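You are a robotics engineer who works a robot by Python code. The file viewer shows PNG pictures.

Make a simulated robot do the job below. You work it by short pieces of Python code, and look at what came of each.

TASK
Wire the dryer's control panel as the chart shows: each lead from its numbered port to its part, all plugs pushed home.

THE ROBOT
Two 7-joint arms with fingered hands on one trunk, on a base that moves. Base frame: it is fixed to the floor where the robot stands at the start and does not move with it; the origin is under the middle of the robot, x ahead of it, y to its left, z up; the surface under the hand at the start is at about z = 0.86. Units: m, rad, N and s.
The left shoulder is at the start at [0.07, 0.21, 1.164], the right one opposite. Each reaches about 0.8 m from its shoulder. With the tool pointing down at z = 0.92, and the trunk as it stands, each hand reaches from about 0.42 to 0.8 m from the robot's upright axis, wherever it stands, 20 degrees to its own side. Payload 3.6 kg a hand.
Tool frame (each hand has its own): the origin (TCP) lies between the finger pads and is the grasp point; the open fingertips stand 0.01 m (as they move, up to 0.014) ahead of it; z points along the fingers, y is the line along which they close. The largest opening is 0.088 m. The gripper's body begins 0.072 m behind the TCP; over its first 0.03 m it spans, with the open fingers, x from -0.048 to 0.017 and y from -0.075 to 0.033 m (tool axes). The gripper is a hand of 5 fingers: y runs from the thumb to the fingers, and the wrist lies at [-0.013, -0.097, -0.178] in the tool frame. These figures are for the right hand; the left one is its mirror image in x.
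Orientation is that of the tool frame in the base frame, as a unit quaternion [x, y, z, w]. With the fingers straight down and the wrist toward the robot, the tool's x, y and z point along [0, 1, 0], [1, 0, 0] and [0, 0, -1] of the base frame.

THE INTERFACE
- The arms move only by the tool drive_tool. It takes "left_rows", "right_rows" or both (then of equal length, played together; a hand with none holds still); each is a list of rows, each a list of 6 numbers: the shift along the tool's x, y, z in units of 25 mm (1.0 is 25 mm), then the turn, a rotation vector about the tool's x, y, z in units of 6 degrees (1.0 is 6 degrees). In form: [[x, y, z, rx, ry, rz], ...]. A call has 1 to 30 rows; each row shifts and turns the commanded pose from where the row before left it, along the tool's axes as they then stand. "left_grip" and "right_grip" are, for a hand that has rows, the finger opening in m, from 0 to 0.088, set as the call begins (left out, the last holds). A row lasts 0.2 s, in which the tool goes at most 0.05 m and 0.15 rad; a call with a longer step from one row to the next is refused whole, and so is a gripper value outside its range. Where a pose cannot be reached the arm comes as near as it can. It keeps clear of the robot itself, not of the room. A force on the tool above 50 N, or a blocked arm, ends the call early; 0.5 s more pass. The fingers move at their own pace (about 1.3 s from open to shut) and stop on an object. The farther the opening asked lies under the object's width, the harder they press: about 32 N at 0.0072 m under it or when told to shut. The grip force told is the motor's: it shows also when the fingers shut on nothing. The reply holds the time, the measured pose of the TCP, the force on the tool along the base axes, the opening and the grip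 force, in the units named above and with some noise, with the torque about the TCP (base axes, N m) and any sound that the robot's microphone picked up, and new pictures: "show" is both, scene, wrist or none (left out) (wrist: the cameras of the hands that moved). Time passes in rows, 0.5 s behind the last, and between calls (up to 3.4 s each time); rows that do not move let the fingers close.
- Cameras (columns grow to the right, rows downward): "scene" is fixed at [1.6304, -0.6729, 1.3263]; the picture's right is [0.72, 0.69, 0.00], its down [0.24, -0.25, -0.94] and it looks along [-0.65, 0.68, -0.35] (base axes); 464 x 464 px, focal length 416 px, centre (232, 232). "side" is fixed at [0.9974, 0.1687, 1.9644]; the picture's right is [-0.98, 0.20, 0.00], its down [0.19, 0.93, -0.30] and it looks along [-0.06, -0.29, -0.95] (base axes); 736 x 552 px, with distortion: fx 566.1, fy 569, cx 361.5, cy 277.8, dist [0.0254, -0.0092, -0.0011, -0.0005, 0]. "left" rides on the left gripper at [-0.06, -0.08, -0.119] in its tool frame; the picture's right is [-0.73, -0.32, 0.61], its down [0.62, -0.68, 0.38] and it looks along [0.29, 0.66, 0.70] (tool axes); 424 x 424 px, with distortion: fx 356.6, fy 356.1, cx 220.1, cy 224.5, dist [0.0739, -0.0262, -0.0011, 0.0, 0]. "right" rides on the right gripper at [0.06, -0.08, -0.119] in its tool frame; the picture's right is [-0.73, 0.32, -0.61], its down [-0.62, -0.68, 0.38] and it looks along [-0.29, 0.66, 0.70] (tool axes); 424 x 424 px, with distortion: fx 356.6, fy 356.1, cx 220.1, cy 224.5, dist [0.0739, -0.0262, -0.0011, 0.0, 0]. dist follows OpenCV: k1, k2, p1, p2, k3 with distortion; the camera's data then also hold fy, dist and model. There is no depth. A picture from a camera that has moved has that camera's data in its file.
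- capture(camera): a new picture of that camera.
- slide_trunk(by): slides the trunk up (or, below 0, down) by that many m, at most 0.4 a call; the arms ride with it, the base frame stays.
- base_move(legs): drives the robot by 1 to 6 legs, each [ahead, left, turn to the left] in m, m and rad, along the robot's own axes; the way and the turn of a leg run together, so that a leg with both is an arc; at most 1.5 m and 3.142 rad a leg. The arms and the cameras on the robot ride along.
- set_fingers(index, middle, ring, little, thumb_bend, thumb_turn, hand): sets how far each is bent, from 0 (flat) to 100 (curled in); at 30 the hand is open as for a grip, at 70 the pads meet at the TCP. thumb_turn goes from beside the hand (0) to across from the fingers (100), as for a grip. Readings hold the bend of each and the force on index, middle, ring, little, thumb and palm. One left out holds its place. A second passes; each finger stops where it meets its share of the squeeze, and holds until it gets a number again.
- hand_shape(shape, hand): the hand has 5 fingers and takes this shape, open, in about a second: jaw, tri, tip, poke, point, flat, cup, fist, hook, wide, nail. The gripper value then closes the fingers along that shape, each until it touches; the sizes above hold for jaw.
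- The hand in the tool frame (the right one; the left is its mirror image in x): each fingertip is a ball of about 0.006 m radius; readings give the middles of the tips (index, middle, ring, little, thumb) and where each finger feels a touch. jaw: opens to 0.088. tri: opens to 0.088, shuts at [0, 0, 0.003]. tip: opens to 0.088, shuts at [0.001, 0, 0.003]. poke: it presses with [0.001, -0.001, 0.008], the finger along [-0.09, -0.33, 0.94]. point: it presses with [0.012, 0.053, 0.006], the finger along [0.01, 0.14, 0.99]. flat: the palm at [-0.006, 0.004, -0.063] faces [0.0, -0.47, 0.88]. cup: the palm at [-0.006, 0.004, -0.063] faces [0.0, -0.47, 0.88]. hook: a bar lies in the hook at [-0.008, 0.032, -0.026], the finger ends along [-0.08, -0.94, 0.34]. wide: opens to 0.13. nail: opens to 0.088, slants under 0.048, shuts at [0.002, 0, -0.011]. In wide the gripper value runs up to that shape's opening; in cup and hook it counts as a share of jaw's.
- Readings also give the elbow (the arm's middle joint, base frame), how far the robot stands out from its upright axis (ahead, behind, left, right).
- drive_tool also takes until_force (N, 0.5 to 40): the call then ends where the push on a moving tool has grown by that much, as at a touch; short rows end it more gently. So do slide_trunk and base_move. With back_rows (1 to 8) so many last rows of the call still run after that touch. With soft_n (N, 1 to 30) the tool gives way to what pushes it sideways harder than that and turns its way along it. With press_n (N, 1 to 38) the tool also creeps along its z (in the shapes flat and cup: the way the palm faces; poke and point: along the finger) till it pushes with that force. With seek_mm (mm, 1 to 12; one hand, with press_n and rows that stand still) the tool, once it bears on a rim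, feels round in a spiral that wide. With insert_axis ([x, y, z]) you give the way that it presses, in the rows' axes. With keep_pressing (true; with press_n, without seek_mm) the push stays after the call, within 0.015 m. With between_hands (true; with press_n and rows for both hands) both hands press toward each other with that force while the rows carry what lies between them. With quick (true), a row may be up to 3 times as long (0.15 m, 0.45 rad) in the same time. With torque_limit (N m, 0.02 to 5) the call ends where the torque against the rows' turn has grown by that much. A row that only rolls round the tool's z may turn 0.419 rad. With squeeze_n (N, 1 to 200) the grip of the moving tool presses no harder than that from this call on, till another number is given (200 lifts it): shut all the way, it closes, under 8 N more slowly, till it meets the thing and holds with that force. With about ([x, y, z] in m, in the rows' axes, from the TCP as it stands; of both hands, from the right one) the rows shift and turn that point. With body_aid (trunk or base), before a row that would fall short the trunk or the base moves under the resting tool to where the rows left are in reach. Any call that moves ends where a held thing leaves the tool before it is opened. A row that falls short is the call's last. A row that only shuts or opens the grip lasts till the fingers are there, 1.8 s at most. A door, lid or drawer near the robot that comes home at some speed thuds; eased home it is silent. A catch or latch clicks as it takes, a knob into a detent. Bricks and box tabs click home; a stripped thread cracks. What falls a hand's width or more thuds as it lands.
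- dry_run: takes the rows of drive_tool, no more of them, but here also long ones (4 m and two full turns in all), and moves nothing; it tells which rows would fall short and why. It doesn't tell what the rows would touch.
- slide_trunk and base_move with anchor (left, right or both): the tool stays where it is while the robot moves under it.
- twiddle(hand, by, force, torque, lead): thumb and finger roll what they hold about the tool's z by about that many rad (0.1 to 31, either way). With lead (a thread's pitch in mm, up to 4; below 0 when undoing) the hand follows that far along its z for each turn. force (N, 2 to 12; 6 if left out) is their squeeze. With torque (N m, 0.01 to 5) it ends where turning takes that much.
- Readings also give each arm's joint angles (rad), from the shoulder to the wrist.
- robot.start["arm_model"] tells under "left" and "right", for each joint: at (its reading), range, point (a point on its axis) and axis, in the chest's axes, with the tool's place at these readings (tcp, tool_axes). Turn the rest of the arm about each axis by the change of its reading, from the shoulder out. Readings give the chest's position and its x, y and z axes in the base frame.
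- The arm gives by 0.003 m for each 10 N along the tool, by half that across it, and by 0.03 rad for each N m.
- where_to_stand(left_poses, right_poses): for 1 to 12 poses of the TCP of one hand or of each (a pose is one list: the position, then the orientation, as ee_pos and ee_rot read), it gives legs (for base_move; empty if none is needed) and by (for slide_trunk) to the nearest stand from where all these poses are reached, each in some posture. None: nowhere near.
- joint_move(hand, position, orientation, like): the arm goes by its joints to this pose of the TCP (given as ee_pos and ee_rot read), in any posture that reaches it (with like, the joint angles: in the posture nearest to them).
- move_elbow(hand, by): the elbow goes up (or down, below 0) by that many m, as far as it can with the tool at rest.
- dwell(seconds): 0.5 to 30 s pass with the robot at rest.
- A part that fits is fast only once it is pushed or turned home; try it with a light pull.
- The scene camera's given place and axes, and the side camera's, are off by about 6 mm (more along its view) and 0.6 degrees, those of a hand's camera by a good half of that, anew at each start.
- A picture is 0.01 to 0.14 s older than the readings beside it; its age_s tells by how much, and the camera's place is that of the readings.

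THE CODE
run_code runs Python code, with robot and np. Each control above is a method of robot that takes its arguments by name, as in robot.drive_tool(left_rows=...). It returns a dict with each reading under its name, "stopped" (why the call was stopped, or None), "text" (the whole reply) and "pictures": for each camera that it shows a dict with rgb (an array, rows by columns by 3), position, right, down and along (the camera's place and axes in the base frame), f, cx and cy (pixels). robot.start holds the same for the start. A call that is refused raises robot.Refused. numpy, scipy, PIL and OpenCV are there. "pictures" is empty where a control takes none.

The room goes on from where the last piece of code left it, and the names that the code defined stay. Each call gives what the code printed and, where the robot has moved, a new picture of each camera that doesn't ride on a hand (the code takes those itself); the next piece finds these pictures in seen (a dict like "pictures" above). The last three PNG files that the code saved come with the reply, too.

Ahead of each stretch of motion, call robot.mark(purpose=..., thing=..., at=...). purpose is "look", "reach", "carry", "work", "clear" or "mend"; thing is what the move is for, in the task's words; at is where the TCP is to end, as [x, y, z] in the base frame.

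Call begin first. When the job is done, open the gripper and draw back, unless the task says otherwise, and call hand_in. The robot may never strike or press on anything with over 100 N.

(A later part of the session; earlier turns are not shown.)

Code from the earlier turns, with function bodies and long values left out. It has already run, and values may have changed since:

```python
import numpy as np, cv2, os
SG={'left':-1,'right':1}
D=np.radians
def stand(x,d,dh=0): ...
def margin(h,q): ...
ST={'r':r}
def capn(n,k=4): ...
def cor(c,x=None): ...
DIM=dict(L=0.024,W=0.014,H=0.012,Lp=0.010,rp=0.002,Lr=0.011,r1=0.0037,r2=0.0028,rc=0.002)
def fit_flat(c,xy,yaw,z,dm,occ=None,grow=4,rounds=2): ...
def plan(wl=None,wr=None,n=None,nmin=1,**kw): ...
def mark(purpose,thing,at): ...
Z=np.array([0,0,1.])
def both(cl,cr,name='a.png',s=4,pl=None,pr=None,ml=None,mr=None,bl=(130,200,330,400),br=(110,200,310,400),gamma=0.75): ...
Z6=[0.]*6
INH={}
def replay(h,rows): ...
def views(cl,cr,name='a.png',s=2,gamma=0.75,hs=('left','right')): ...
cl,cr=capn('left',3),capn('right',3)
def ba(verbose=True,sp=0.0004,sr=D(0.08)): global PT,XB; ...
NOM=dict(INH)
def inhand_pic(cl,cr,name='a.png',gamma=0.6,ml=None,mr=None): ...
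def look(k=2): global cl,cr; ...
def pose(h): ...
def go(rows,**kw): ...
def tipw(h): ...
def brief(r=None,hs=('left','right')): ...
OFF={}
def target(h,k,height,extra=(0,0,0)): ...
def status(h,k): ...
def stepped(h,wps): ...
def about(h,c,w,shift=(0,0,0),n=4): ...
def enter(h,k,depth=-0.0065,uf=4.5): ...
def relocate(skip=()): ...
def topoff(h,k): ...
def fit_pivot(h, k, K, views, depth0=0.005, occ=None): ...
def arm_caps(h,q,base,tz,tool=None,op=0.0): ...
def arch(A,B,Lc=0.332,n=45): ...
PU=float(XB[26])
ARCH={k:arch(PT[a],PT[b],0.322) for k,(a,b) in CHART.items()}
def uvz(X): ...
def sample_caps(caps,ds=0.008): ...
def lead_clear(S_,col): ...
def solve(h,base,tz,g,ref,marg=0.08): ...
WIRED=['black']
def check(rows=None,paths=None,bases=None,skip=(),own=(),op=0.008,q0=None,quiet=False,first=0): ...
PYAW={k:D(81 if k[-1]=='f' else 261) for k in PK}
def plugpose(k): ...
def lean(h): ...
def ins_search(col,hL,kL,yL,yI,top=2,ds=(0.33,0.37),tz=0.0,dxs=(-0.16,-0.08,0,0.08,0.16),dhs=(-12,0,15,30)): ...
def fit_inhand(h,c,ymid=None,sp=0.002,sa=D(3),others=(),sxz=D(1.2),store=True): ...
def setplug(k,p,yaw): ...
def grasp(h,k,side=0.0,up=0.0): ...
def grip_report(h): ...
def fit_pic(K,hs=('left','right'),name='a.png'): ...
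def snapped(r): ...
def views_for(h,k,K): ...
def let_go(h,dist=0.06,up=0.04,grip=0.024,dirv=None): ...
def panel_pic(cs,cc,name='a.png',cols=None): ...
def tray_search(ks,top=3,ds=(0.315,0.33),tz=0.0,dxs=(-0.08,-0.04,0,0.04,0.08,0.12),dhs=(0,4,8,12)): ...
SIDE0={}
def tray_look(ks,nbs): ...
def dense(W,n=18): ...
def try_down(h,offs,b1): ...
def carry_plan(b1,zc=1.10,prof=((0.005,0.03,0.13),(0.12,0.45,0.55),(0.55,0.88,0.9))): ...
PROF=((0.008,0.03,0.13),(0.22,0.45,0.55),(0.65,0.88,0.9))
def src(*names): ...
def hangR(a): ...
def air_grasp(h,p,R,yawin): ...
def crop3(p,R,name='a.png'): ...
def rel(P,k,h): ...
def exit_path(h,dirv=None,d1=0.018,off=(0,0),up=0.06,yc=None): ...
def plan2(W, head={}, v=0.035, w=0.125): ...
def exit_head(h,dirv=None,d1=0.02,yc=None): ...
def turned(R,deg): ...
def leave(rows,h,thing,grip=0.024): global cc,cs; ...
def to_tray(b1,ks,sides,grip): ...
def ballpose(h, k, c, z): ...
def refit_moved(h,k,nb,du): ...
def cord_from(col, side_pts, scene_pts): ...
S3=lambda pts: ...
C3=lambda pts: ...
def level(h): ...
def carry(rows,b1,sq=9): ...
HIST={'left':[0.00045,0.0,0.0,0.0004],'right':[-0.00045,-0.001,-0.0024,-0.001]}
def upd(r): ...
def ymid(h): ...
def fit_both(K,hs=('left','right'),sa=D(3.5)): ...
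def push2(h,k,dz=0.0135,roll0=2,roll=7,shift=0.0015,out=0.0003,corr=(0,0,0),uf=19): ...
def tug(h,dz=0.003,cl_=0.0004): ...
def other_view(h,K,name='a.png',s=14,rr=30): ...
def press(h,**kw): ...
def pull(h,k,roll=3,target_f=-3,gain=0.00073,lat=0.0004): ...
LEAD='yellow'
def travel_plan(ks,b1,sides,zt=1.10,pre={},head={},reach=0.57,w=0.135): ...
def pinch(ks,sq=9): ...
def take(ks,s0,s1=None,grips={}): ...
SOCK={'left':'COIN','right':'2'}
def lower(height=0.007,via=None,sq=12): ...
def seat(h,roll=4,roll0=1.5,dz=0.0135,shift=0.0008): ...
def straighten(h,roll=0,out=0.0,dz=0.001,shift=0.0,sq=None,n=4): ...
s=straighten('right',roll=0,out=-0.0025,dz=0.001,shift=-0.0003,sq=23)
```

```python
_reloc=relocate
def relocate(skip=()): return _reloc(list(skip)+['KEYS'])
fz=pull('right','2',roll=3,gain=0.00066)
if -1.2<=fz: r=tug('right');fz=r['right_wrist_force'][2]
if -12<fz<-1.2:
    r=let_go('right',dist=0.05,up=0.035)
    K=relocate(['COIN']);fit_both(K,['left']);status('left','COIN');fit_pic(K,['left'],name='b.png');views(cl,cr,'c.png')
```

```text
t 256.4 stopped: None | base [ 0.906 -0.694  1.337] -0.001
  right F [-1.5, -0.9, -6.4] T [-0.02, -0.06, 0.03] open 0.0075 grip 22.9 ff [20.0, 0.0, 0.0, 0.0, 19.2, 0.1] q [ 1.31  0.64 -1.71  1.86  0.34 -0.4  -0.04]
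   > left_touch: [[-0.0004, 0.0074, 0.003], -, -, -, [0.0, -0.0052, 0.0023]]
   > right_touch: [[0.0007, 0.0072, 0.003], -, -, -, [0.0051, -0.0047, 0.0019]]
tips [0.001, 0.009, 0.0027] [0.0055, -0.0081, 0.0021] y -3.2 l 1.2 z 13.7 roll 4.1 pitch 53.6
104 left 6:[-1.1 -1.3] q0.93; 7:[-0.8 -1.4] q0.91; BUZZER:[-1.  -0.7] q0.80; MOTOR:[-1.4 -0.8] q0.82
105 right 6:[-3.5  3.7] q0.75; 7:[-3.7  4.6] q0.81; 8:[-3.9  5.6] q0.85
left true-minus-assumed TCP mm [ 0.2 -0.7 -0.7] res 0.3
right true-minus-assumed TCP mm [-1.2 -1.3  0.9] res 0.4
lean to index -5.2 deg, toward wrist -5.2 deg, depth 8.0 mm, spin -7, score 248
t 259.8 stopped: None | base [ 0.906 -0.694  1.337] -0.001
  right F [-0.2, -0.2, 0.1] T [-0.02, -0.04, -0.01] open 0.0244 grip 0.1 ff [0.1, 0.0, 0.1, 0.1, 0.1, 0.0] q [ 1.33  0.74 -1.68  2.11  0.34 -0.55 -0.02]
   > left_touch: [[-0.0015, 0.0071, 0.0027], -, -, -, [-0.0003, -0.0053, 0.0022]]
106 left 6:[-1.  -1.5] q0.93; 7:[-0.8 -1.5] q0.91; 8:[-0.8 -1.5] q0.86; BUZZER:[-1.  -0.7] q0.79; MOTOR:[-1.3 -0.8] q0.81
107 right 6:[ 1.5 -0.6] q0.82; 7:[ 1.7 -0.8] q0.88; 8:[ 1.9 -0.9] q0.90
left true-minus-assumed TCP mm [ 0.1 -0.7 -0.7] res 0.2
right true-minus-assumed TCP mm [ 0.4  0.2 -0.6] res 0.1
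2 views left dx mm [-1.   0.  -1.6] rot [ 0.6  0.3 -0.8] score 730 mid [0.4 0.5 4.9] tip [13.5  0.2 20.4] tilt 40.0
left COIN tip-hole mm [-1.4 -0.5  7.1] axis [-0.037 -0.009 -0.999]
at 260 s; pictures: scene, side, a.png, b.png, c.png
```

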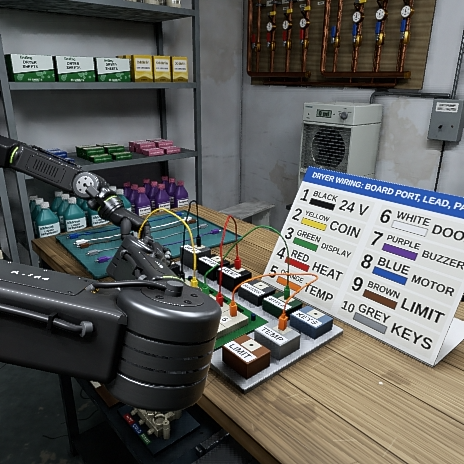

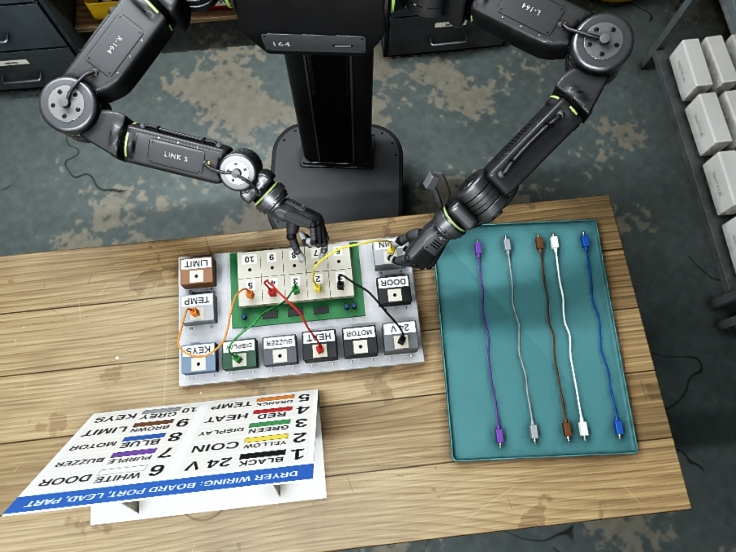

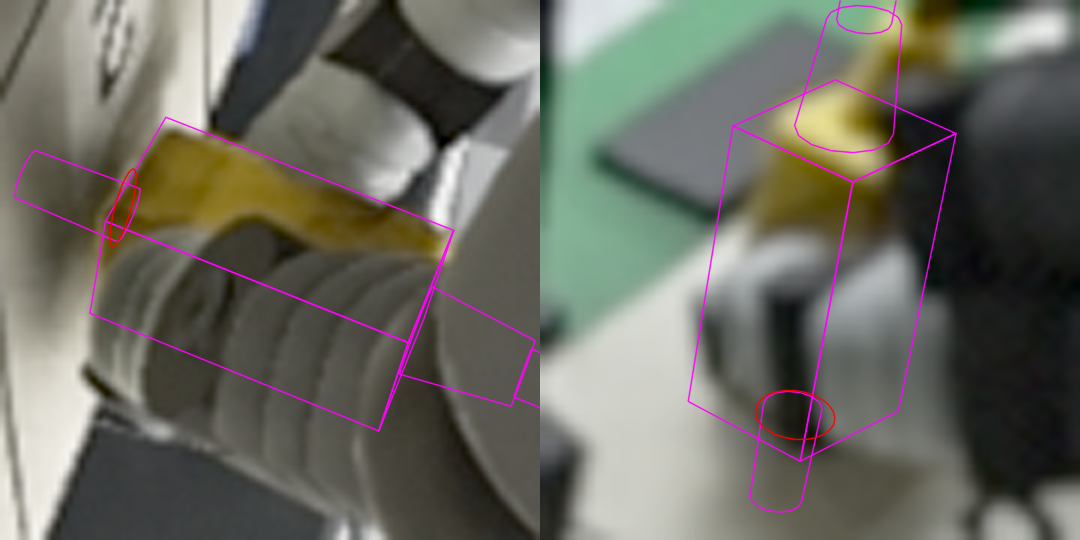

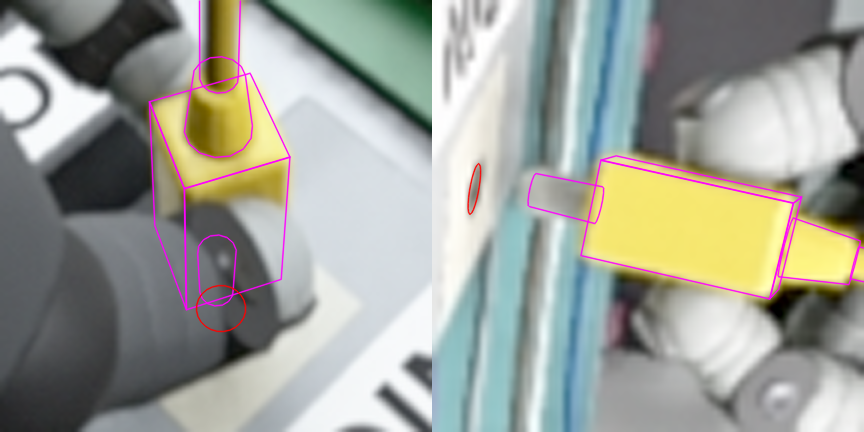

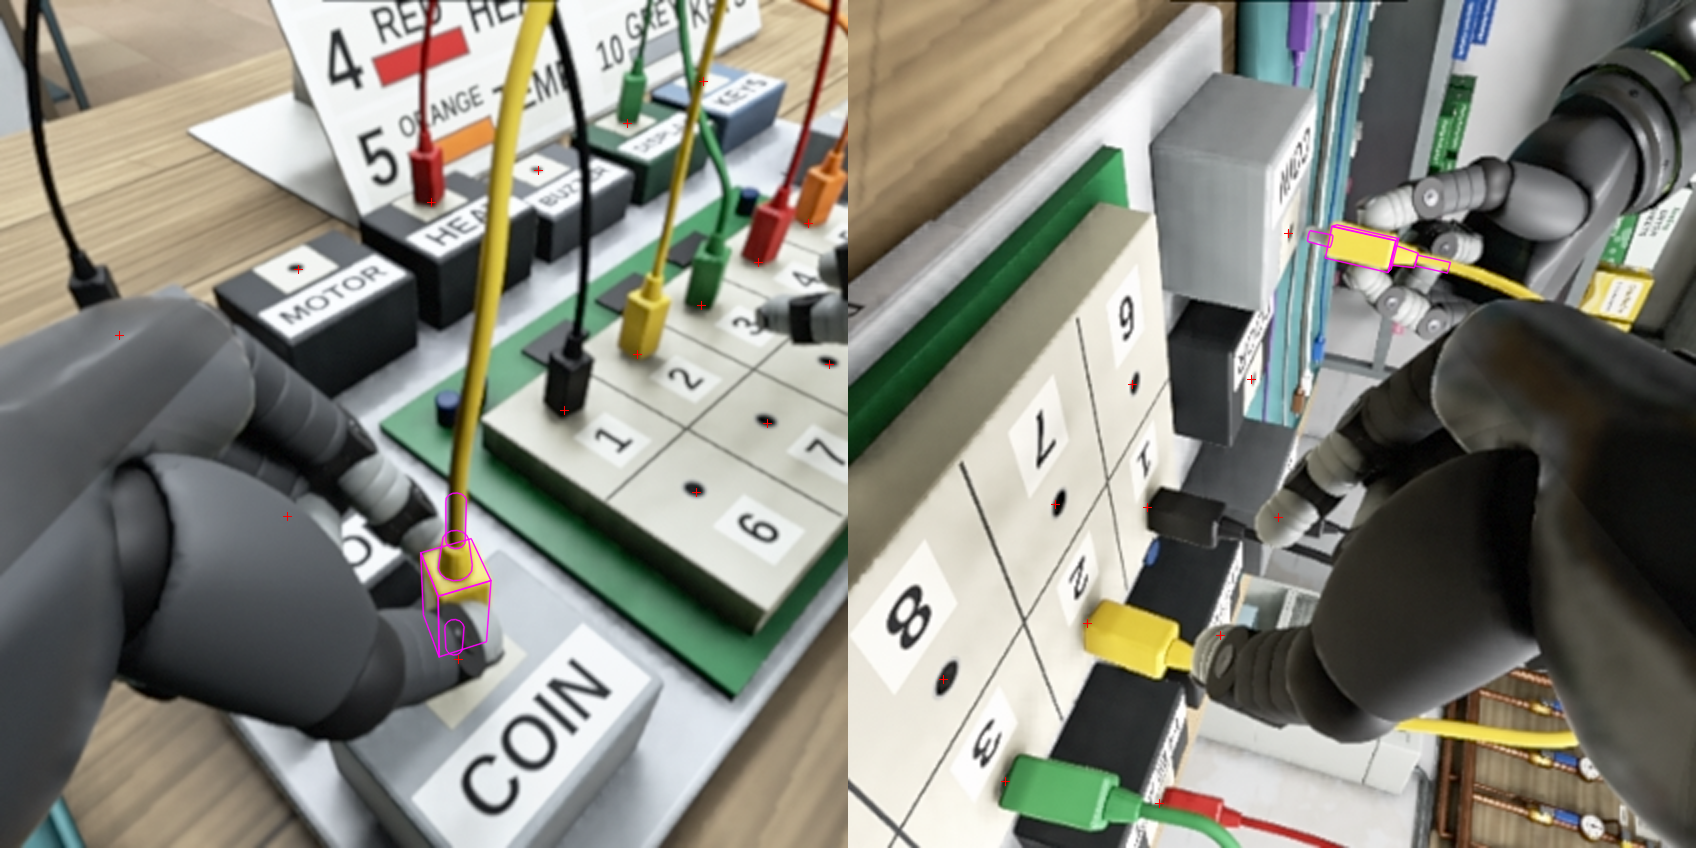

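```python
SQ=18
s=seat('left',roll0=2,roll=4.5,shift=0.001)
if s: fz=pull('left','COIN',roll=4,gain=0.0007)
```

```text
t 261.8 stopped: stopped in row 7 (left hand): the force on the tool changed by as much as was asked; the commanded pose now lies on the row's line, as far along as the tool got | base [ 0.906 -0.694  1.337] -0.001
  left F [-0.3, 0.2, -0.2] T [-0.02, 0.04, 0.05] open 0.0101 grip 10.8 ff [10.0, 0.0, 0.1, 0.1, 10.1, 0.0] q [ 1.66  1.15 -2.    1.92  2.01 -0.36  0.3 ]
   > left_touch: [[-0.003, 0.0072, 0.003], -, -, -, [-0.0013, -0.0054, 0.002]]
   > stopped in row 7 (left hand): the force on the tool changed by as much as was asked; the commanded pose now lies on the row's line, as far along as the tool got
left COIN tip-hole mm [-0.4 -1.9 -4.6] axis [-0.    -0.003 -1.   ]
108 left 6:[1.6 1.1] q0.92; 7:[1.7 0.9] q0.92; 8:[1.8 0.7] q0.86; BUZZER:[-8.1 -7.5] q0.40 X; MOTOR:[0.9 0.8] q0.83
109 right 6:[ 1.4 -0.7] q0.82; 7:[ 1.6 -0.7] q0.88; 8:[ 1.9 -1. ] q0.90
left true-minus-assumed TCP mm [0.1 1.1 0.1] res 0.2
right true-minus-assumed TCP mm [ 0.5  0.2 -0.6] res 0.1
2 views left dx mm [-1.2 -0.3 -0.4] rot [-0.1  1.4  0.8] score 650 mid [-0.7  0.3  4.4] tip [12.7  0.2 19.7] tilt 41.5
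left COIN tip-hole mm [-0.3 -0.2 -2.7] axis [-0.017  0.018 -1.   ]
left grip point over hole mm [ 0.2 -0.6 21.6]
t 264.8 stopped: None | base [ 0.906 -0.695  1.337] 0.0
  left F [0.6, 2.8, 13.6] T [-0.04, -0.07, -0.03] open 0.0082 grip 18.1 ff [20.0, 0.1, 0.0, 0.1, 17.6, 0.0] q [ 1.53  1.19 -1.93  1.95  2.04 -0.23  0.14]
   > left_touch: [[-0.0015, 0.0074, 0.0028], -, -, -, [-0.002, -0.0041, 0.0024]]
   > heard: snap
tips [-0.0001, 0.0103, 0.0028] [-0.0021, -0.0066, 0.001] y -2.1 l 4.0 z 12.5 roll 8.1 pitch 40.5
110 left 6:[-0.  -0.7] q0.90; 7:[ 0.2 -0.9] q0.88; 8:[ 1.5 -0.8] q0.83; BUZZER:[ 0.  -0.9] q0.80; MOTOR:[-0.4 -0.7] q0.79
111 right 6:[ 1.1 -0.3] q0.82; 7:[ 1.3 -0.5] q0.87; 8:[ 1.6 -0.8] q0.90
left true-minus-assumed TCP mm [ 0.4  0.1 -0.8] res 1.0
right true-minus-assumed TCP mm [ 0.4 -0.  -0.4] res 0.1
lean to index -0.6 deg, toward wrist -0.1 deg, depth 8.8 mm, spin 2, score 608
snap True
t 266.4 stopped: None | base [ 0.907 -0.694  1.337] -0.001
  left F [1.5, -1.9, -6.5] T [-0.04, 0.04, 0.03] open 0.0077 grip 18.2 ff [14.9, 0.1, 0.0, 0.0, 15.4, 0.1] q [ 1.61  1.17 -1.99  1.95  1.99 -0.3   0.27]
   > left_touch: [[0.0001, 0.0073, 0.003], -, -, -, [0.0029, -0.0048, 0.0019]]
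tips [-0.001, 0.0097, 0.0025] [0.0046, -0.0083, 0.0005] y -2.2 l 2.1 z 17.6 roll 3.5 pitch 40.1
112 left 6:[ 0.8 -1.4] q0.91; 7:[ 0.8 -1.3] q0.90; 8:[ 0.8 -1.4] q0.85; BUZZER:[ 0.3 -0.3] q0.78; MOTOR:[ 0.3 -0.3] q0.81
113 right 6:[ 1.  -0.2] q0.84; 7:[ 1.2 -0.3] q0.88; 8:[ 1.4 -0.5] q0.90
left true-minus-assumed TCP mm [-0.6  0.1 -0.5] res 0.3
right true-minus-assumed TCP mm [ 0.3  0.  -0.4] res 0.1
lean to index -6.5 deg, toward wrist 3.8 deg, depth 7.4 mm, spin 2, score 500
at 266 s; pictures: scene, side, a.png
```

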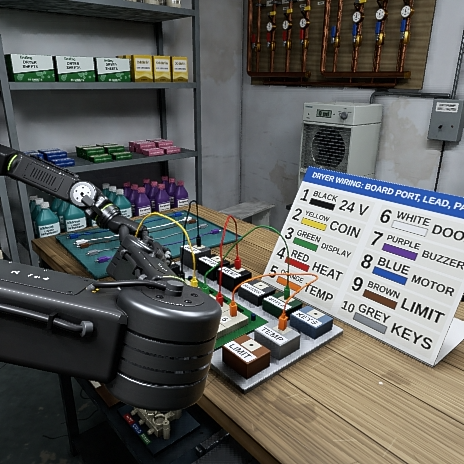

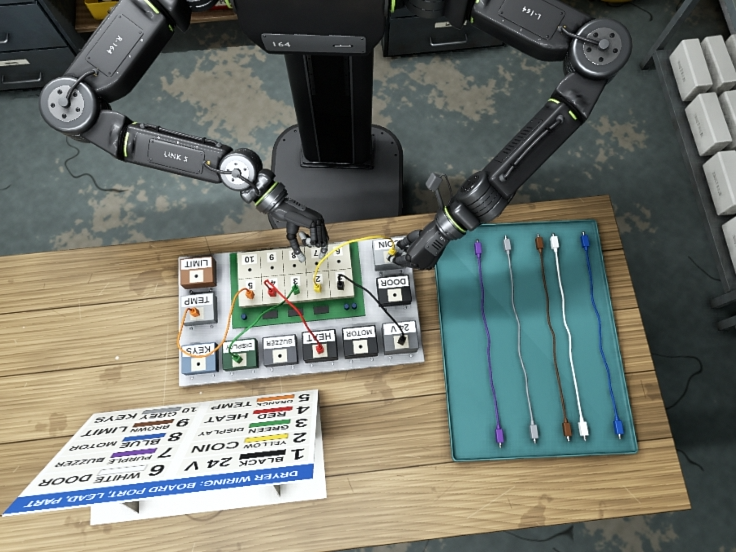

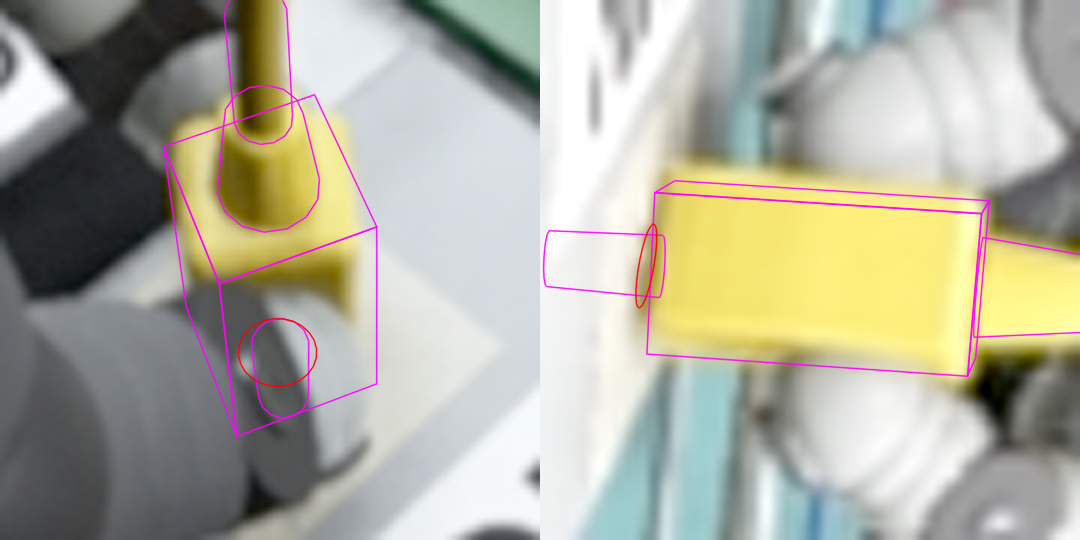

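```python
WIRED.append('yellow');ARCH['yellow']=arch(PT['2'],PT['COIN'])
for yL in(35,50,60,70):
    ins_search('purple','right','BUZZER',yL,90,top=1,ds=(0.32,0.35),dxs=(-0.08,0,0.08,0.16,0.22),dhs=(0,15,30))
for yL in(55,65,75):
    ins_search('blue','left','MOTOR',yL,90,top=1,ds=(0.32,0.35),dxs=(0,-0.08,-0.16,-0.22),dhs=(0,15,30))
for yL in(0,15,30):
    ins_search('white','left','DOOR',yL,90,top=1,ds=(0.35,0.39),dxs=(0.08,0,-0.08),dhs=(0,10,20))
KS={'left':'purplen','right':'purplef'}
bts=tray_search(KS,ds=(0.305,0.32),dxs=(-0.08,-0.04,-0.02,0,0.04,0.08))
```

```text
rL BUZZER 35, lI 7 90: n22 mg 0.47 d0.35 dx0.08 dh30 [ 1.111 -0.664  1.998] hands 169 st 15DISPLAY 23plate | L 3:-11 5:-15 | I 
rL BUZZER 50, lI 7 90: n20 mg 0.41 d0.32 dx0.16 dh30 [ 1.194 -0.642  1.998] hands 172 st 17DISPLAY 23plate | L 3:3 5:-0 | I 
rL BUZZER 60, lI 7 90: n13 mg 0.33 d0.32 dx0.16 dh30 [ 1.194 -0.642  1.998] hands 174 st 16DISPLAY 23plate | L  | I 
rL BUZZER 70, lI 7 90: n5 mg 0.13 d0.32 dx0.16 dh30 [ 1.194 -0.642  1.998] hands 176 st 16DISPLAY 23plate | L  | I 
lL MOTOR 55, rI 8 90: n15 mg 0.35 d0.32 dx-0.16 dh30 [ 0.82  -0.606  0.951] hands 189 st 1124V 23plate | L  | I 
lL MOTOR 65, rI 8 90: n9 mg 0.21 d0.32 dx-0.22 dh30 [ 0.76  -0.601  0.951] hands 189 st 1024V 23plate | L  | I 
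lL MOTOR 75, rI 8 90: n1 mg 0.08 d0.32 dx-0.22 dh30 [ 0.76  -0.601  0.951] hands 187 st 1124V 23plate | L  | I 
lL DOOR 0, rI 6 90: n3 mg 0.08 d0.39 dx0.08 dh10 [ 0.967 -0.691  1.3  ] hands 94 st 20COIN 23plate | L  | I 
lL DOOR 15, rI 6 90: n13 mg 0.30 d0.39 dx0.08 dh10 [ 0.967 -0.691  1.3  ] hands 99 st 2124V 23plate | L  | I 
lL DOOR 30, rI 6 90: n16 mg 0.47 d0.39 dx-0.08 dh20 [ 0.807 -0.675  1.126] hands 103 st 824V 23plate | L  | I 
score 0.16 d0.305 dx-0.08 dh0 [ 0.579 -0.568  1.475] far elbow 0.67 near margin 0.25 q2 0.20 | 2:-19
score 0.14 d0.32 dx-0.08 dh4 [ 0.577 -0.583  1.545] far elbow 0.66 near margin 0.15 q2 0.03 | 2:-17
score 0.14 d0.32 dx-0.04 dh4 [ 0.617 -0.587  1.545] far elbow 0.62 near margin 0.15 q2 0.15 | 2:-24
at 266 s; pictures: none, as the robot has not moved
```

```python
for yL in(45,60,70):
    ins_search('purple','left','BUZZER',yL,90,top=1,ds=(0.31,0.34),dxs=(0,-0.08,-0.16,-0.22),dhs=(15,30,40))
tray_search({'left':'purplef','right':'purplen'},ds=(0.31,0.33),dxs=(-0.08,-0.04,0,0.04,0.08))
print('B variants')
for tz in(0.0,0.05,0.1):
  for dx in(-0.16,-0.12,-0.08,-0.04):
    for dh in(-8,0,8):
        b=stand(PT['purplen'][0]+dx,0.305,D(dh));gf,gn_=grasp('right','purplef'),grasp('left','purplen')
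        q1,e1=solve('right',b,tz,gf,'far',0.05);q2,e2=solve('left',b,tz,gn_,'near',0.1)
        if max(e1,e2)>0.001:continue
        S_=sample_caps(arm_caps('right',q1,b,tz,gf,0.01));d=np.linalg.norm(S_[0][:,None]-ARCH['yellow'][None],axis=2)-S_[1][:,None];i,j=np.unravel_index(d.argmin(),d.shape)
        print(tz,dx,dh,'elbow',round(q1[3],2),'yellow',round(d.min()*1000),S_[2][i],np.round(uvz(ARCH['yellow'][j]),3),'black',round(lead_clear(S_,'black')[1]*1000),'near margin',round(margin('left',q2).min(),2))
```

```text
lL BUZZER 45, rI 7 90: n23 mg 0.47 d0.34 dx-0.08 dh30 [ 0.952 -0.639  0.951] hands 129 st 9HEAT 23plate | L 1:-28 4:1 | I 
lL BUZZER 60, rI 7 90: n21 mg 0.40 d0.31 dx-0.16 dh40 [ 0.875 -0.602  0.777] hands 158 st 8HEAT 23plate | L 1:-2 | I 
lL BUZZER 70, rI 7 90: n14 mg 0.24 d0.31 dx-0.22 dh40 [ 0.815 -0.596  0.777] hands 165 st 7HEAT 23plate | L  | I 
score 0.23 d0.31 dx-0.08 dh8 [ 0.738 -0.588  1.335] far elbow 0.81 near margin 0.25 q2 -0.03 | 2:-14
score 0.23 d0.31 dx-0.04 dh8 [ 0.698 -0.585  1.335] far elbow 0.77 near margin 0.25 q2 0.09 | 2:-16
score 0.19 d0.31 dx0 dh8 [ 0.658 -0.581  1.335] far elbow 0.70 near margin 0.25 q2 0.20 | 2:-19
B variants
0.0 -0.16 0 elbow 0.64 yellow 9 fore [-0.178  0.01   1.017] black 29 near margin 0.14
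0.0 -0.12 0 elbow 0.68 yellow -6 fore [-0.175  0.011  1.024] black 23 near margin 0.15
0.0 -0.12 8 elbow 0.97 yellow -26 fore [-0.163  0.015  1.043] black 13 near margin 0.1
0.0 -0.08 0 elbow 0.67 yellow -17 fore [-0.168  0.014  1.037] black 18 near margin 0.15
0.0 -0.08 8 elbow 0.97 yellow -27 fore [-0.153  0.018  1.053] black 6 near margin 0.1
0.0 -0.04 0 elbow 0.62 yellow -24 fore [-0.163  0.015  1.043] black 15 near margin 0.13
0.0 -0.04 8 elbow 0.94 yellow -30 fore [-0.14   0.023  1.061] black 1 near margin 0.1
0.05 -0.12 0 elbow 0.31 yellow 36 fore [-0.175  0.011  1.024] black 36 near margin 0.15
0.05 -0.08 0 elbow 0.28 yellow 29 fore [-0.172  0.012  1.031] black 33 near margin 0.16
0.05 -0.08 8 elbow 0.8 yellow -13 fore [-0.158  0.017  1.049] black 14 near margin 0.1
0.05 -0.04 8 elbow 0.77 yellow -16 fore [-0.153  0.018  1.053] black 9 near margin 0.1
0.1 -0.04 8 elbow 0.43 yellow 17 fore [-0.163  0.015  1.043] black 25 near margin 0.1
at 266 s; pictures: none, as the robot has not moved
```

```python
LEAD='purple';KS={'left':'purplen','right':'purplef'};SIDES={'left':0.0,'right':0.0}
cs=capn('side',6)
for k in('purplen','purplef','greyn','greyf'):
    x,er=fit_flat(cor(cs),PT[k][:2],PYAW[k],0.8692,DIM,grow=2,rounds=2);d=x-SIDE0[k];new=SIDE0[k][:2]*0+d[:2]
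    print(k,'moved since start',np.round(d[:2]*1000,1),round(np.degrees(d[2]),1),'| PT-PTX0',np.round((PT[k][:2]-SIDE0[k][:2])*1000,1))
BT=stand(PT['purplen'][0]-0.165,0.305,D(0.5));print(BT)
hd={'left':exit_head('left')};print(np.round(uvz(hd['left'][-1][0]),3))
rows=travel_plan(KS,BT,SIDES,pre={'left':[((-0.235,0.012,1.0),0.15),((-0.26,0.0,1.08),0.5)]},head=hd)
for h in('left','right'):print([np.round(uvz(g[0]),3).tolist() for g in replay(h,rows)][::2])
```

```text
purplen moved since start [-0.7 -0.2] -1.3 | PT-PTX0 [-0.4 -0.2]
purplef moved since start [-0.9  0.1] -0.5 | PT-PTX0 [ 0.  -0.1]
greyn moved since start [ 1.4 -0.2] 2.4 | PT-PTX0 [3.  0.4]
greyf moved since start [-3.2  1.2] -0.1 | PT-PTX0 [0.1 0.4]
[ 0.4936 -0.5599  1.4835]
[-0.211  0.013  0.939]
-- up 22
left: ik 0 static 42 DOOR/index@4
right: ik 0 static 127 plate/thumb@4 
hands 60@21
-- drive [0.067 0.429 0.146] least edge distance 0.305
left: ik 0 static 178 COIN/thumb@6
right: ik 0 static 172 24V/index@10 
hands 60@1
-- down
left: ik 0 static 0 table/thumb@10
right: ik 0 static -1 table/index@10 | arch2 1@8 
hands 57@1
dry 20 rows: every row is in reach
[[-0.193, 0.006, 0.93], [-0.199, 0.009, 0.932], [-0.215, 0.013, 0.949], [-0.236, 0.011, 1.003], [-0.25, 0.005, 1.047], [-0.242, -0.004, 1.079], [-0.183, -0.019, 1.085], [-0.12, -0.035, 1.089], [-0.057, -0.05, 1.092], [0.006, -0.066, 1.096], [0.059, -0.079, 1.1]]
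[[-0.038, 0.002, 0.951], [-0.024, 0.004, 0.98], [-0.01, 0.005, 1.01], [0.004, 0.007, 1.04], [0.02, 0.009, 1.067], [0.045, 0.012, 1.081], [0.077, 0.016, 1.086], [0.11, 0.02, 1.09], [0.143, 0.024, 1.093], [0.175, 0.028, 1.097], [0.203, 0.032, 1.1]]
at 266 s; pictures: scene, side
```

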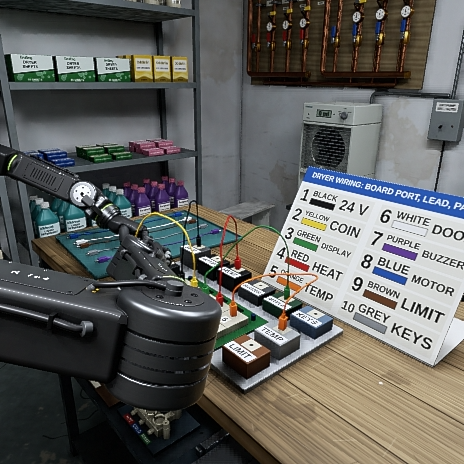

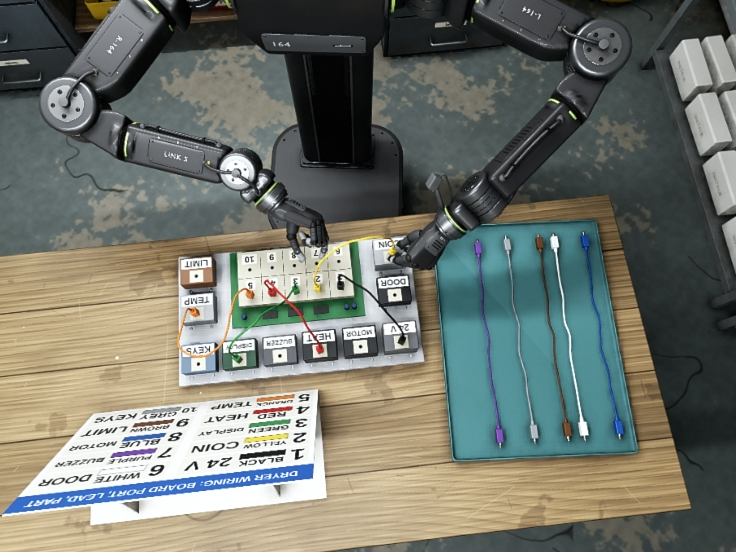

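```python
def side_update(keys):
    for k in keys:
        x,er=fit_flat(cor(cs),PT[k][:2],PYAW[k],0.8692,DIM,grow=2,rounds=2);d=x-SIDE0[k]
        setplug(k,np.r_[x[:2]+[0,0.0002],0],D(87)+PU+(np.pi if k[-1]=='n' else 0)+d[2]*0.7)
side_update(['purplen','purplef','greyn','greyf'])
r=leave(rows,'left','yellow')
if r['stopped'] is None:
    to_tray(BT,KS,SIDES,{'left':0.02,'right':0.02})
    tray_look(KS,['grey'])
    cs=capn('side',4);cc=capn('scene',4);panel_pic(cs,cc,'b.png')
```

```text
t 272.9 stopped: None | base [ 0.909 -0.694  1.337] -0.001
  left F [0.0, -1.3, -0.8] T [-0.02, 0.0, 0.0] open 0.024 grip 0.1 ff [0.0, 0.0, 0.0, 0.1, 0.1, 0.1] q [ 1.79  0.18 -1.57  1.3   2.37 -1.24 -0.46]
  right F [0.6, 1.0, 0.0] T [-0.02, -0.01, 0.01] open 0.0244 grip 0.1 ff [0.1, 0.1, 0.0, 0.0, 0.1, 0.1] q [ 1.96  1.23 -1.83  1.95  1.73 -0.59 -1.1 ]
t 276.1 stopped: None | base [ 0.483 -0.557  1.476] 0.0
  left F [-0.1, 0.5, -0.2] T [-0.01, 0.02, 0.02] open 0.024 grip 0.0 ff [0.1, 0.1, 0.1, 0.1, 0.0, 0.1] q [ 1.79  0.18 -1.57  1.3   2.37 -1.24 -0.46]
  right F [0.1, 0.5, -0.4] T [-0.01, -0.01, -0.01] open 0.0244 grip 0.0 ff [0.0, 0.0, 0.0, 0.0, 0.0, 0.0] q [ 1.96  1.23 -1.83  1.95  1.73 -0.59 -1.1 ]
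left: ik 0 static 22 table/thumb@9
right: ik 0 static 21 table/index@9 | arch2 8@7 
hands 58@1
t 279.3 stopped: None | base [ 0.486 -0.556  1.475] 0.002
  left F [0.1, 0.5, -0.3] T [0.0, 0.01, 0.01] open 0.02 grip 0.1 ff [0.0, 0.0, 0.1, 0.0, 0.0, 0.0] q [ 1.31 -0.11 -1.64  0.89  2.33 -1.26 -0.64]
  right F [0.3, -0.4, 0.3] T [0.03, 0.02, 0.0] open 0.0185 grip 0.1 ff [0.1, 0.0, 0.1, 0.0, 0.0, 0.0] q [ 1.25  0.48 -1.38  0.77  2.12 -0.53 -2.03]
left err mm [ 0.8  0.5 -1.1] deg [ 0.2  -0.06  0.05] read-cam [-0.7 -0.2  0.7] elbow [0.3704, -0.1834, 1.0879]
right err mm [-1.9  0.   1.5] deg [-0.13  0.27  0.1 ] read-cam [ 0.2  1.8 -0.7] elbow [0.8388, -0.247, 1.0779]
left purplen seen at mm [-1.5 -0.9 -0.3] yaw -0.9 score 224
left offset [-1.4 -0.9 -0.4]
right purplef seen at mm [-0.5 -1.   2.3] yaw -0.6 score 569
right offset [-1.   0.1  1.9]
at 279 s; pictures: scene, side, a.png, b.png
```

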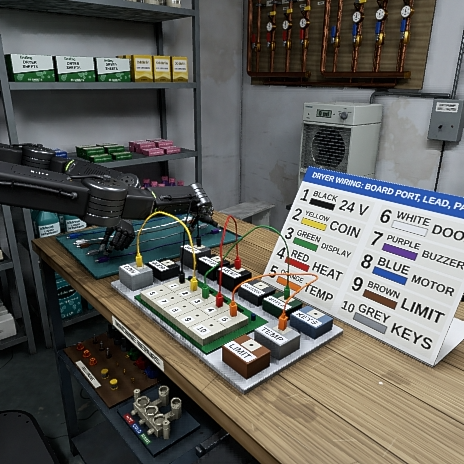

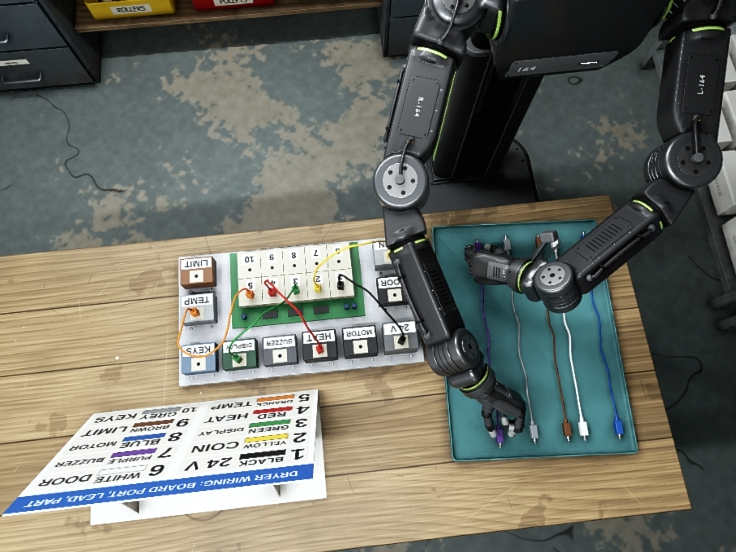

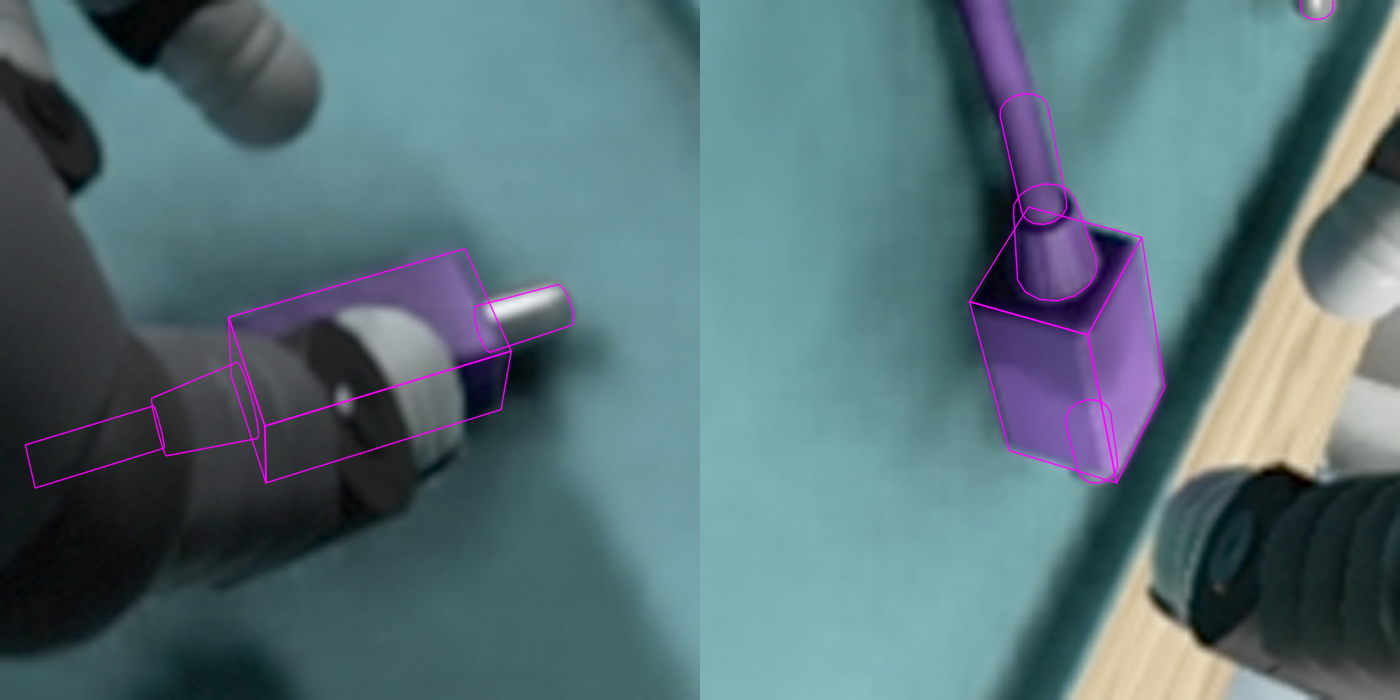

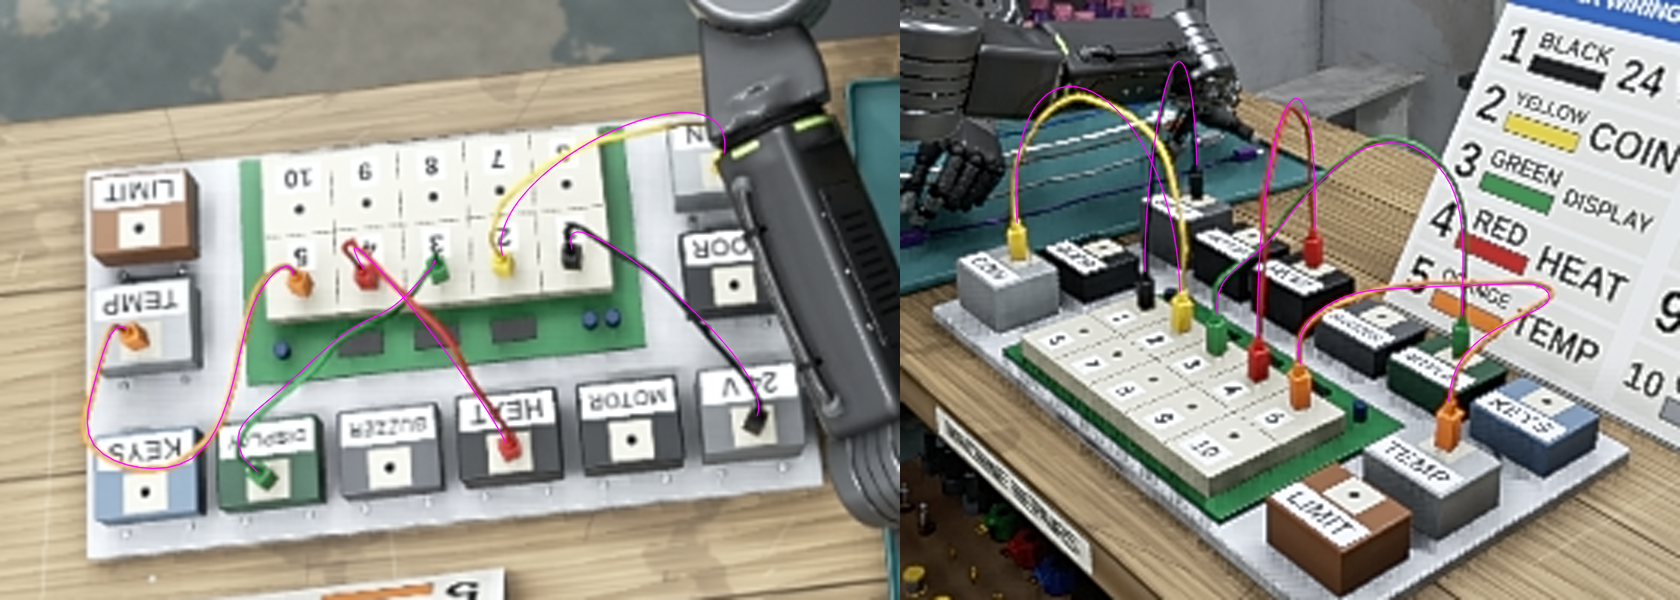

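```python
def pinch(ks,sq=10):
    r=go({h+'_rows':[Z6] for h in ks},squeeze_n=sq,**{h+'_grip':0.0 for h in ks});brief()
    for h,k in ks.items():
        p,R=grasp(h,k);c,Rp=plugpose(k);pt=R.T@(np.r_[c[:2],0.8692]-p);Rt=R.T@Rp
        a=Rt[:,0].copy();a[1]=0;a/=np.linalg.norm(a);y=np.array([0,np.sign(Rt[1,1]),0]);Rt=np.c_[a,y,np.cross(a,y)]
        pt[1]=ymid(h);INH[h]=(pt,Rt);NOM[h]=INH[h];grip_report(h);level(h)
        if k[-1]=='n':fit_inhand(h,cl if h=='left' else cr,ymid=ymid(h));NOM[h]=INH[h]
    return r
def take(ks,s0,s1=None,grips={}):
    s1=s1 or s0;mark('reach',LEAD+' lead',grasp('right',ks['right'])[0]);rows={}
    for h,k in ks.items():
        wp=[]
        for up,f in((18,0),(12,0),(7,0),(3.5,0.5),(1.2,0.85),(0,1)):
            p,R=grasp(h,k,s0[h]*(1-f)+s1[h]*f,up/1000);wp.append((p-OFF[h],R))
        rows.update(stepped(h,wp))
    r=go(rows,until_force=4,**grips);brief()
    dz={h:pose(h)[0][2]+OFF[h][2]-grasp(h,ks[h])[0][2] for h in ks};print('above grasp mm',{h:round(v*1000,1) for h,v in dz.items()})
    if all(v<(0.0016 if r['stopped'] else 0.003) for v in dz.values()):
        pinch(ks);look(2);inhand_pic(cl,cr,gamma=0.55);return True
    both(cl,cr,gamma=0.55);return False
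ok=take(KS,{'left':0.0,'right':0.0},grips={'left_grip':0.018,'right_grip':0.018});print(ok)
SOCK={'left':'7','right':'BUZZER'}
for yL in(52,58):
    bs=ins_search('purple','right','BUZZER',yL,90,top=2,ds=(0.32,0.34),dxs=(0.08,0.12,0.16,0.2),dhs=(22,30,36))
```

```text
t 280.9 stopped: None | base [ 0.485 -0.555  1.475] 0.0
  left F [1.0, 0.3, -0.6] T [0.02, 0.04, 0.01] open 0.0196 grip 0.1 ff [0.0, 0.0, 0.0, 0.0, 0.1, 0.0] q [ 1.28 -0.11 -1.65  0.87  2.31 -1.26 -0.66]
  right F [0.2, -1.2, -0.6] T [0.02, 0.01, -0.01] open 0.0178 grip 0.0 ff [0.0, 0.0, 0.1, 0.1, 0.1, 0.0] q [ 1.23  0.45 -1.4   0.71  2.22 -0.52 -2.14]
above grasp mm {'left': np.float64(1.0), 'right': np.float64(1.2)}
t 282.4 stopped: None | base [ 0.485 -0.555  1.475] 0.0
  left F [-0.4, -0.5, 0.0] T [-0.01, 0.03, -0.03] open 0.0106 grip 9.7 ff [8.5, 0.0, 0.0, 0.1, 9.1, 0.1] q [ 1.28 -0.11 -1.65  0.87  2.31 -1.26 -0.66]
  right F [-0.2, 1.0, 0.6] T [0.01, -0.01, 0.02] open 0.0079 grip 9.9 ff [9.7, 0.1, 0.0, 0.0, 9.4, 0.0] q [ 1.23  0.45 -1.4   0.71  2.21 -0.52 -2.14]
   > left_mean force: [0.14, -0.04, 0.09]
   > left_touch: [[-0.0009, 0.0069, 0.0028], -, -, -, [0.0009, -0.0059, 0.0014]]
   > right_mean force: [0.14, -0.13, 0.08]
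   > right_touch: [[0.0021, 0.0059, 0.0024], -, -, -, [0.0001, -0.0062, 0.0021]]
left contacts: index lower than thumb by -0.0 mm; heights over mat [8.3 8.3]
left index-thumb: along pin 1.0 across 0.1 gap 19.4
left dx mm [ 0.9  0.1 -1. ] rot [0.8 2.3 0.6] score 252 mid [-0.7  0.2  6. ] tip [-15.7  -0.1  19.6] tilt -47.7
right contacts: index lower than thumb by 1.7 mm; heights over mat [ 8.9 10.6]
right index-thumb: along pin -1.1 across -1.9 gap 21.0
True
rL BUZZER 52, lI 7 90: n24 mg 0.41 d0.32 dx0.16 dh30 [ 1.194 -0.642  1.998] hands 172 st 17DISPLAY 23plate | L 5:4 | I 
rL BUZZER 52, lI 7 90: n24 mg 0.41 d0.34 dx0.16 dh30 [ 1.192 -0.662  1.998] hands 172 st 17DISPLAY 23plate | L 5:4 | I 
rL BUZZER 58, lI 7 90: n24 mg 0.36 d0.32 dx0.16 dh30 [ 1.194 -0.642  1.998] hands 174 st 16DISPLAY 23plate | L  | I 
rL BUZZER 58, lI 7 90: n24 mg 0.35 d0.32 dx0.16 dh36 [ 1.194 -0.642  2.103] hands 174 st 16DISPLAY 23plate | L  | I
at 282 s; pictures: scene, side, a.png
```

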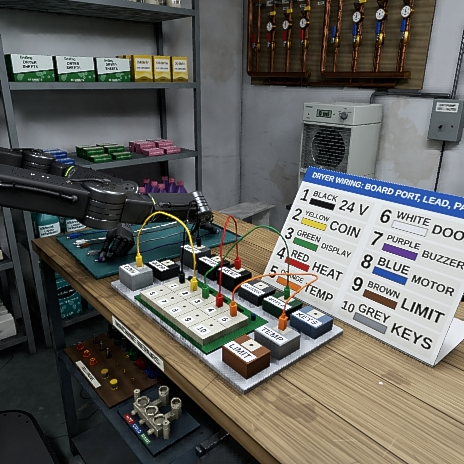

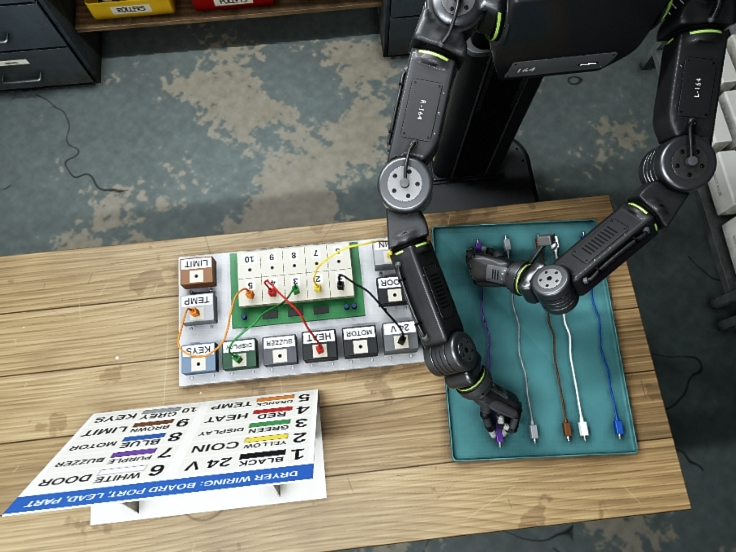

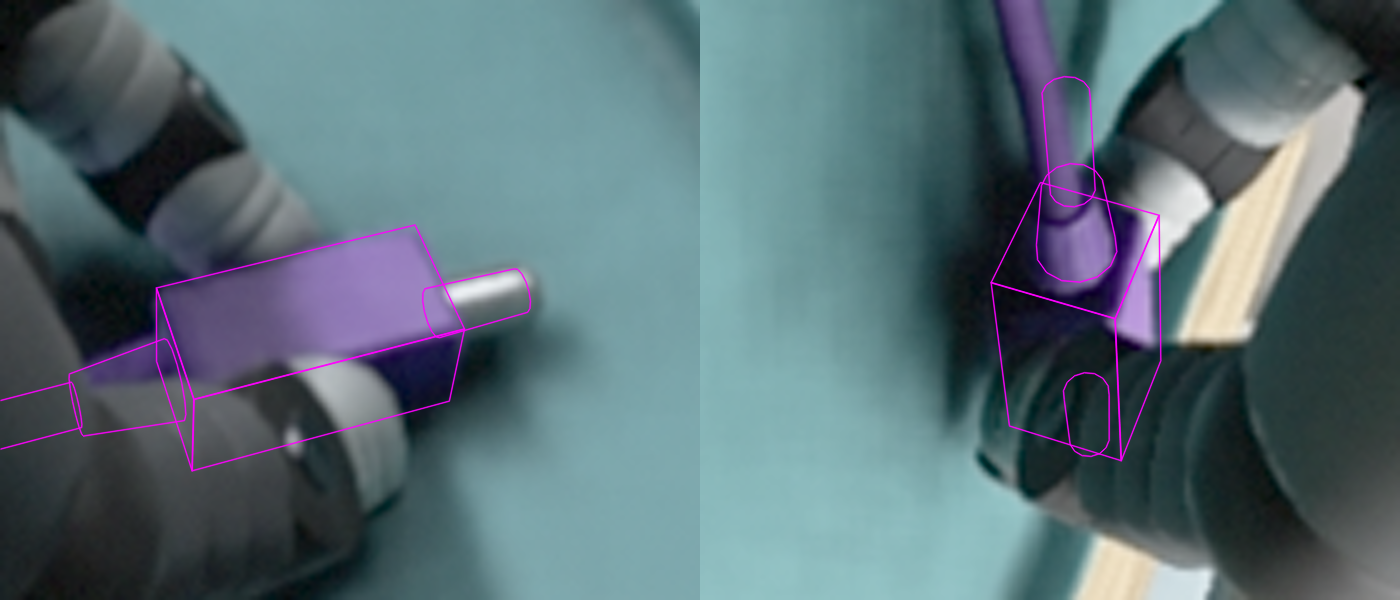

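```python
def across(h):
    p,R=INH[h];t=np.array(ST['r'][h+'_fingertips'],float)[[0,4]];a=R[:,0];n=np.cross(a,[0,1,0]);print(h,'tips from plug middle: along',np.round((t-p)@a*1000,1),'across',np.round((t-p)@n*1000,1))
look(5);fit_inhand('right',cr,ymid=ymid('right'));across('right');across('left')
YAW={'left':D(90),'right':D(57)};B1=stand((PT['7'][0]+PT['BUZZER'][0])/2+0.155,0.325,D(29));print(B1)
try_down('right',[(0,0),(-0.01,0.01),(0,0.015)],B1)
try_down('left',[(0,0),(0,-0.015)],B1)
OFFS={'left':(0,0),'right':(0,0.0)}
rows,ok=carry_plan(B1,prof=PROF);print(ok,len(rows['left_rows']))
inhand_pic(cl,cr,gamma=0.5)
```

```text
right dx mm [ 0.3 -0.   0.5] rot [ 0.  -0.3 -0.3] score 247 mid [-0.7 -0.5  6.8] tip [-13.8  -0.5  22.2] tilt -40.3
right tips from plug middle: along [-4.6 -3.5] across [0.7 2.6]
left tips from plug middle: along [-2.3 -2.9] across [2.  1.9]
[ 1.1885 -0.6467  1.9809]
right off (0, 0) ik 0 static 31plate | arch3 6@9
right off (-0.01, 0.01) ik 0 static 29chart
right off (0, 0.015) ik 0 static 26chart
left off (0, 0) ik 0 static 26plate
left off (0, -0.015) ik 0 static 26plate
-- lift
left: ik 0 static 46 table/thumb@2
right: ik 0 static 49 table/thumb@2 
hands 121@3
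cord [0.326 0.315 0.301 0.288 0.271 0.249 0.231 0.214 0.195] angle [ 3. 11. 23. 35. 47. 59. 70. 82. 89.]
-- drive [-0.203 -0.688  0.505] least edge distance 0.301
left: ik 0 static 178 COIN/index@8
right: ik 0 static 115 chart/palm@13 
hands 179@7
-- down
left: ik 0 static 27 plate/index@12
right: ik 0 static 22 chart/palm@12 | arch3 7@5 
hands 179@0
dry 18 rows: every row is in reach
True 18
at 282 s; pictures: scene, side, a.png
```

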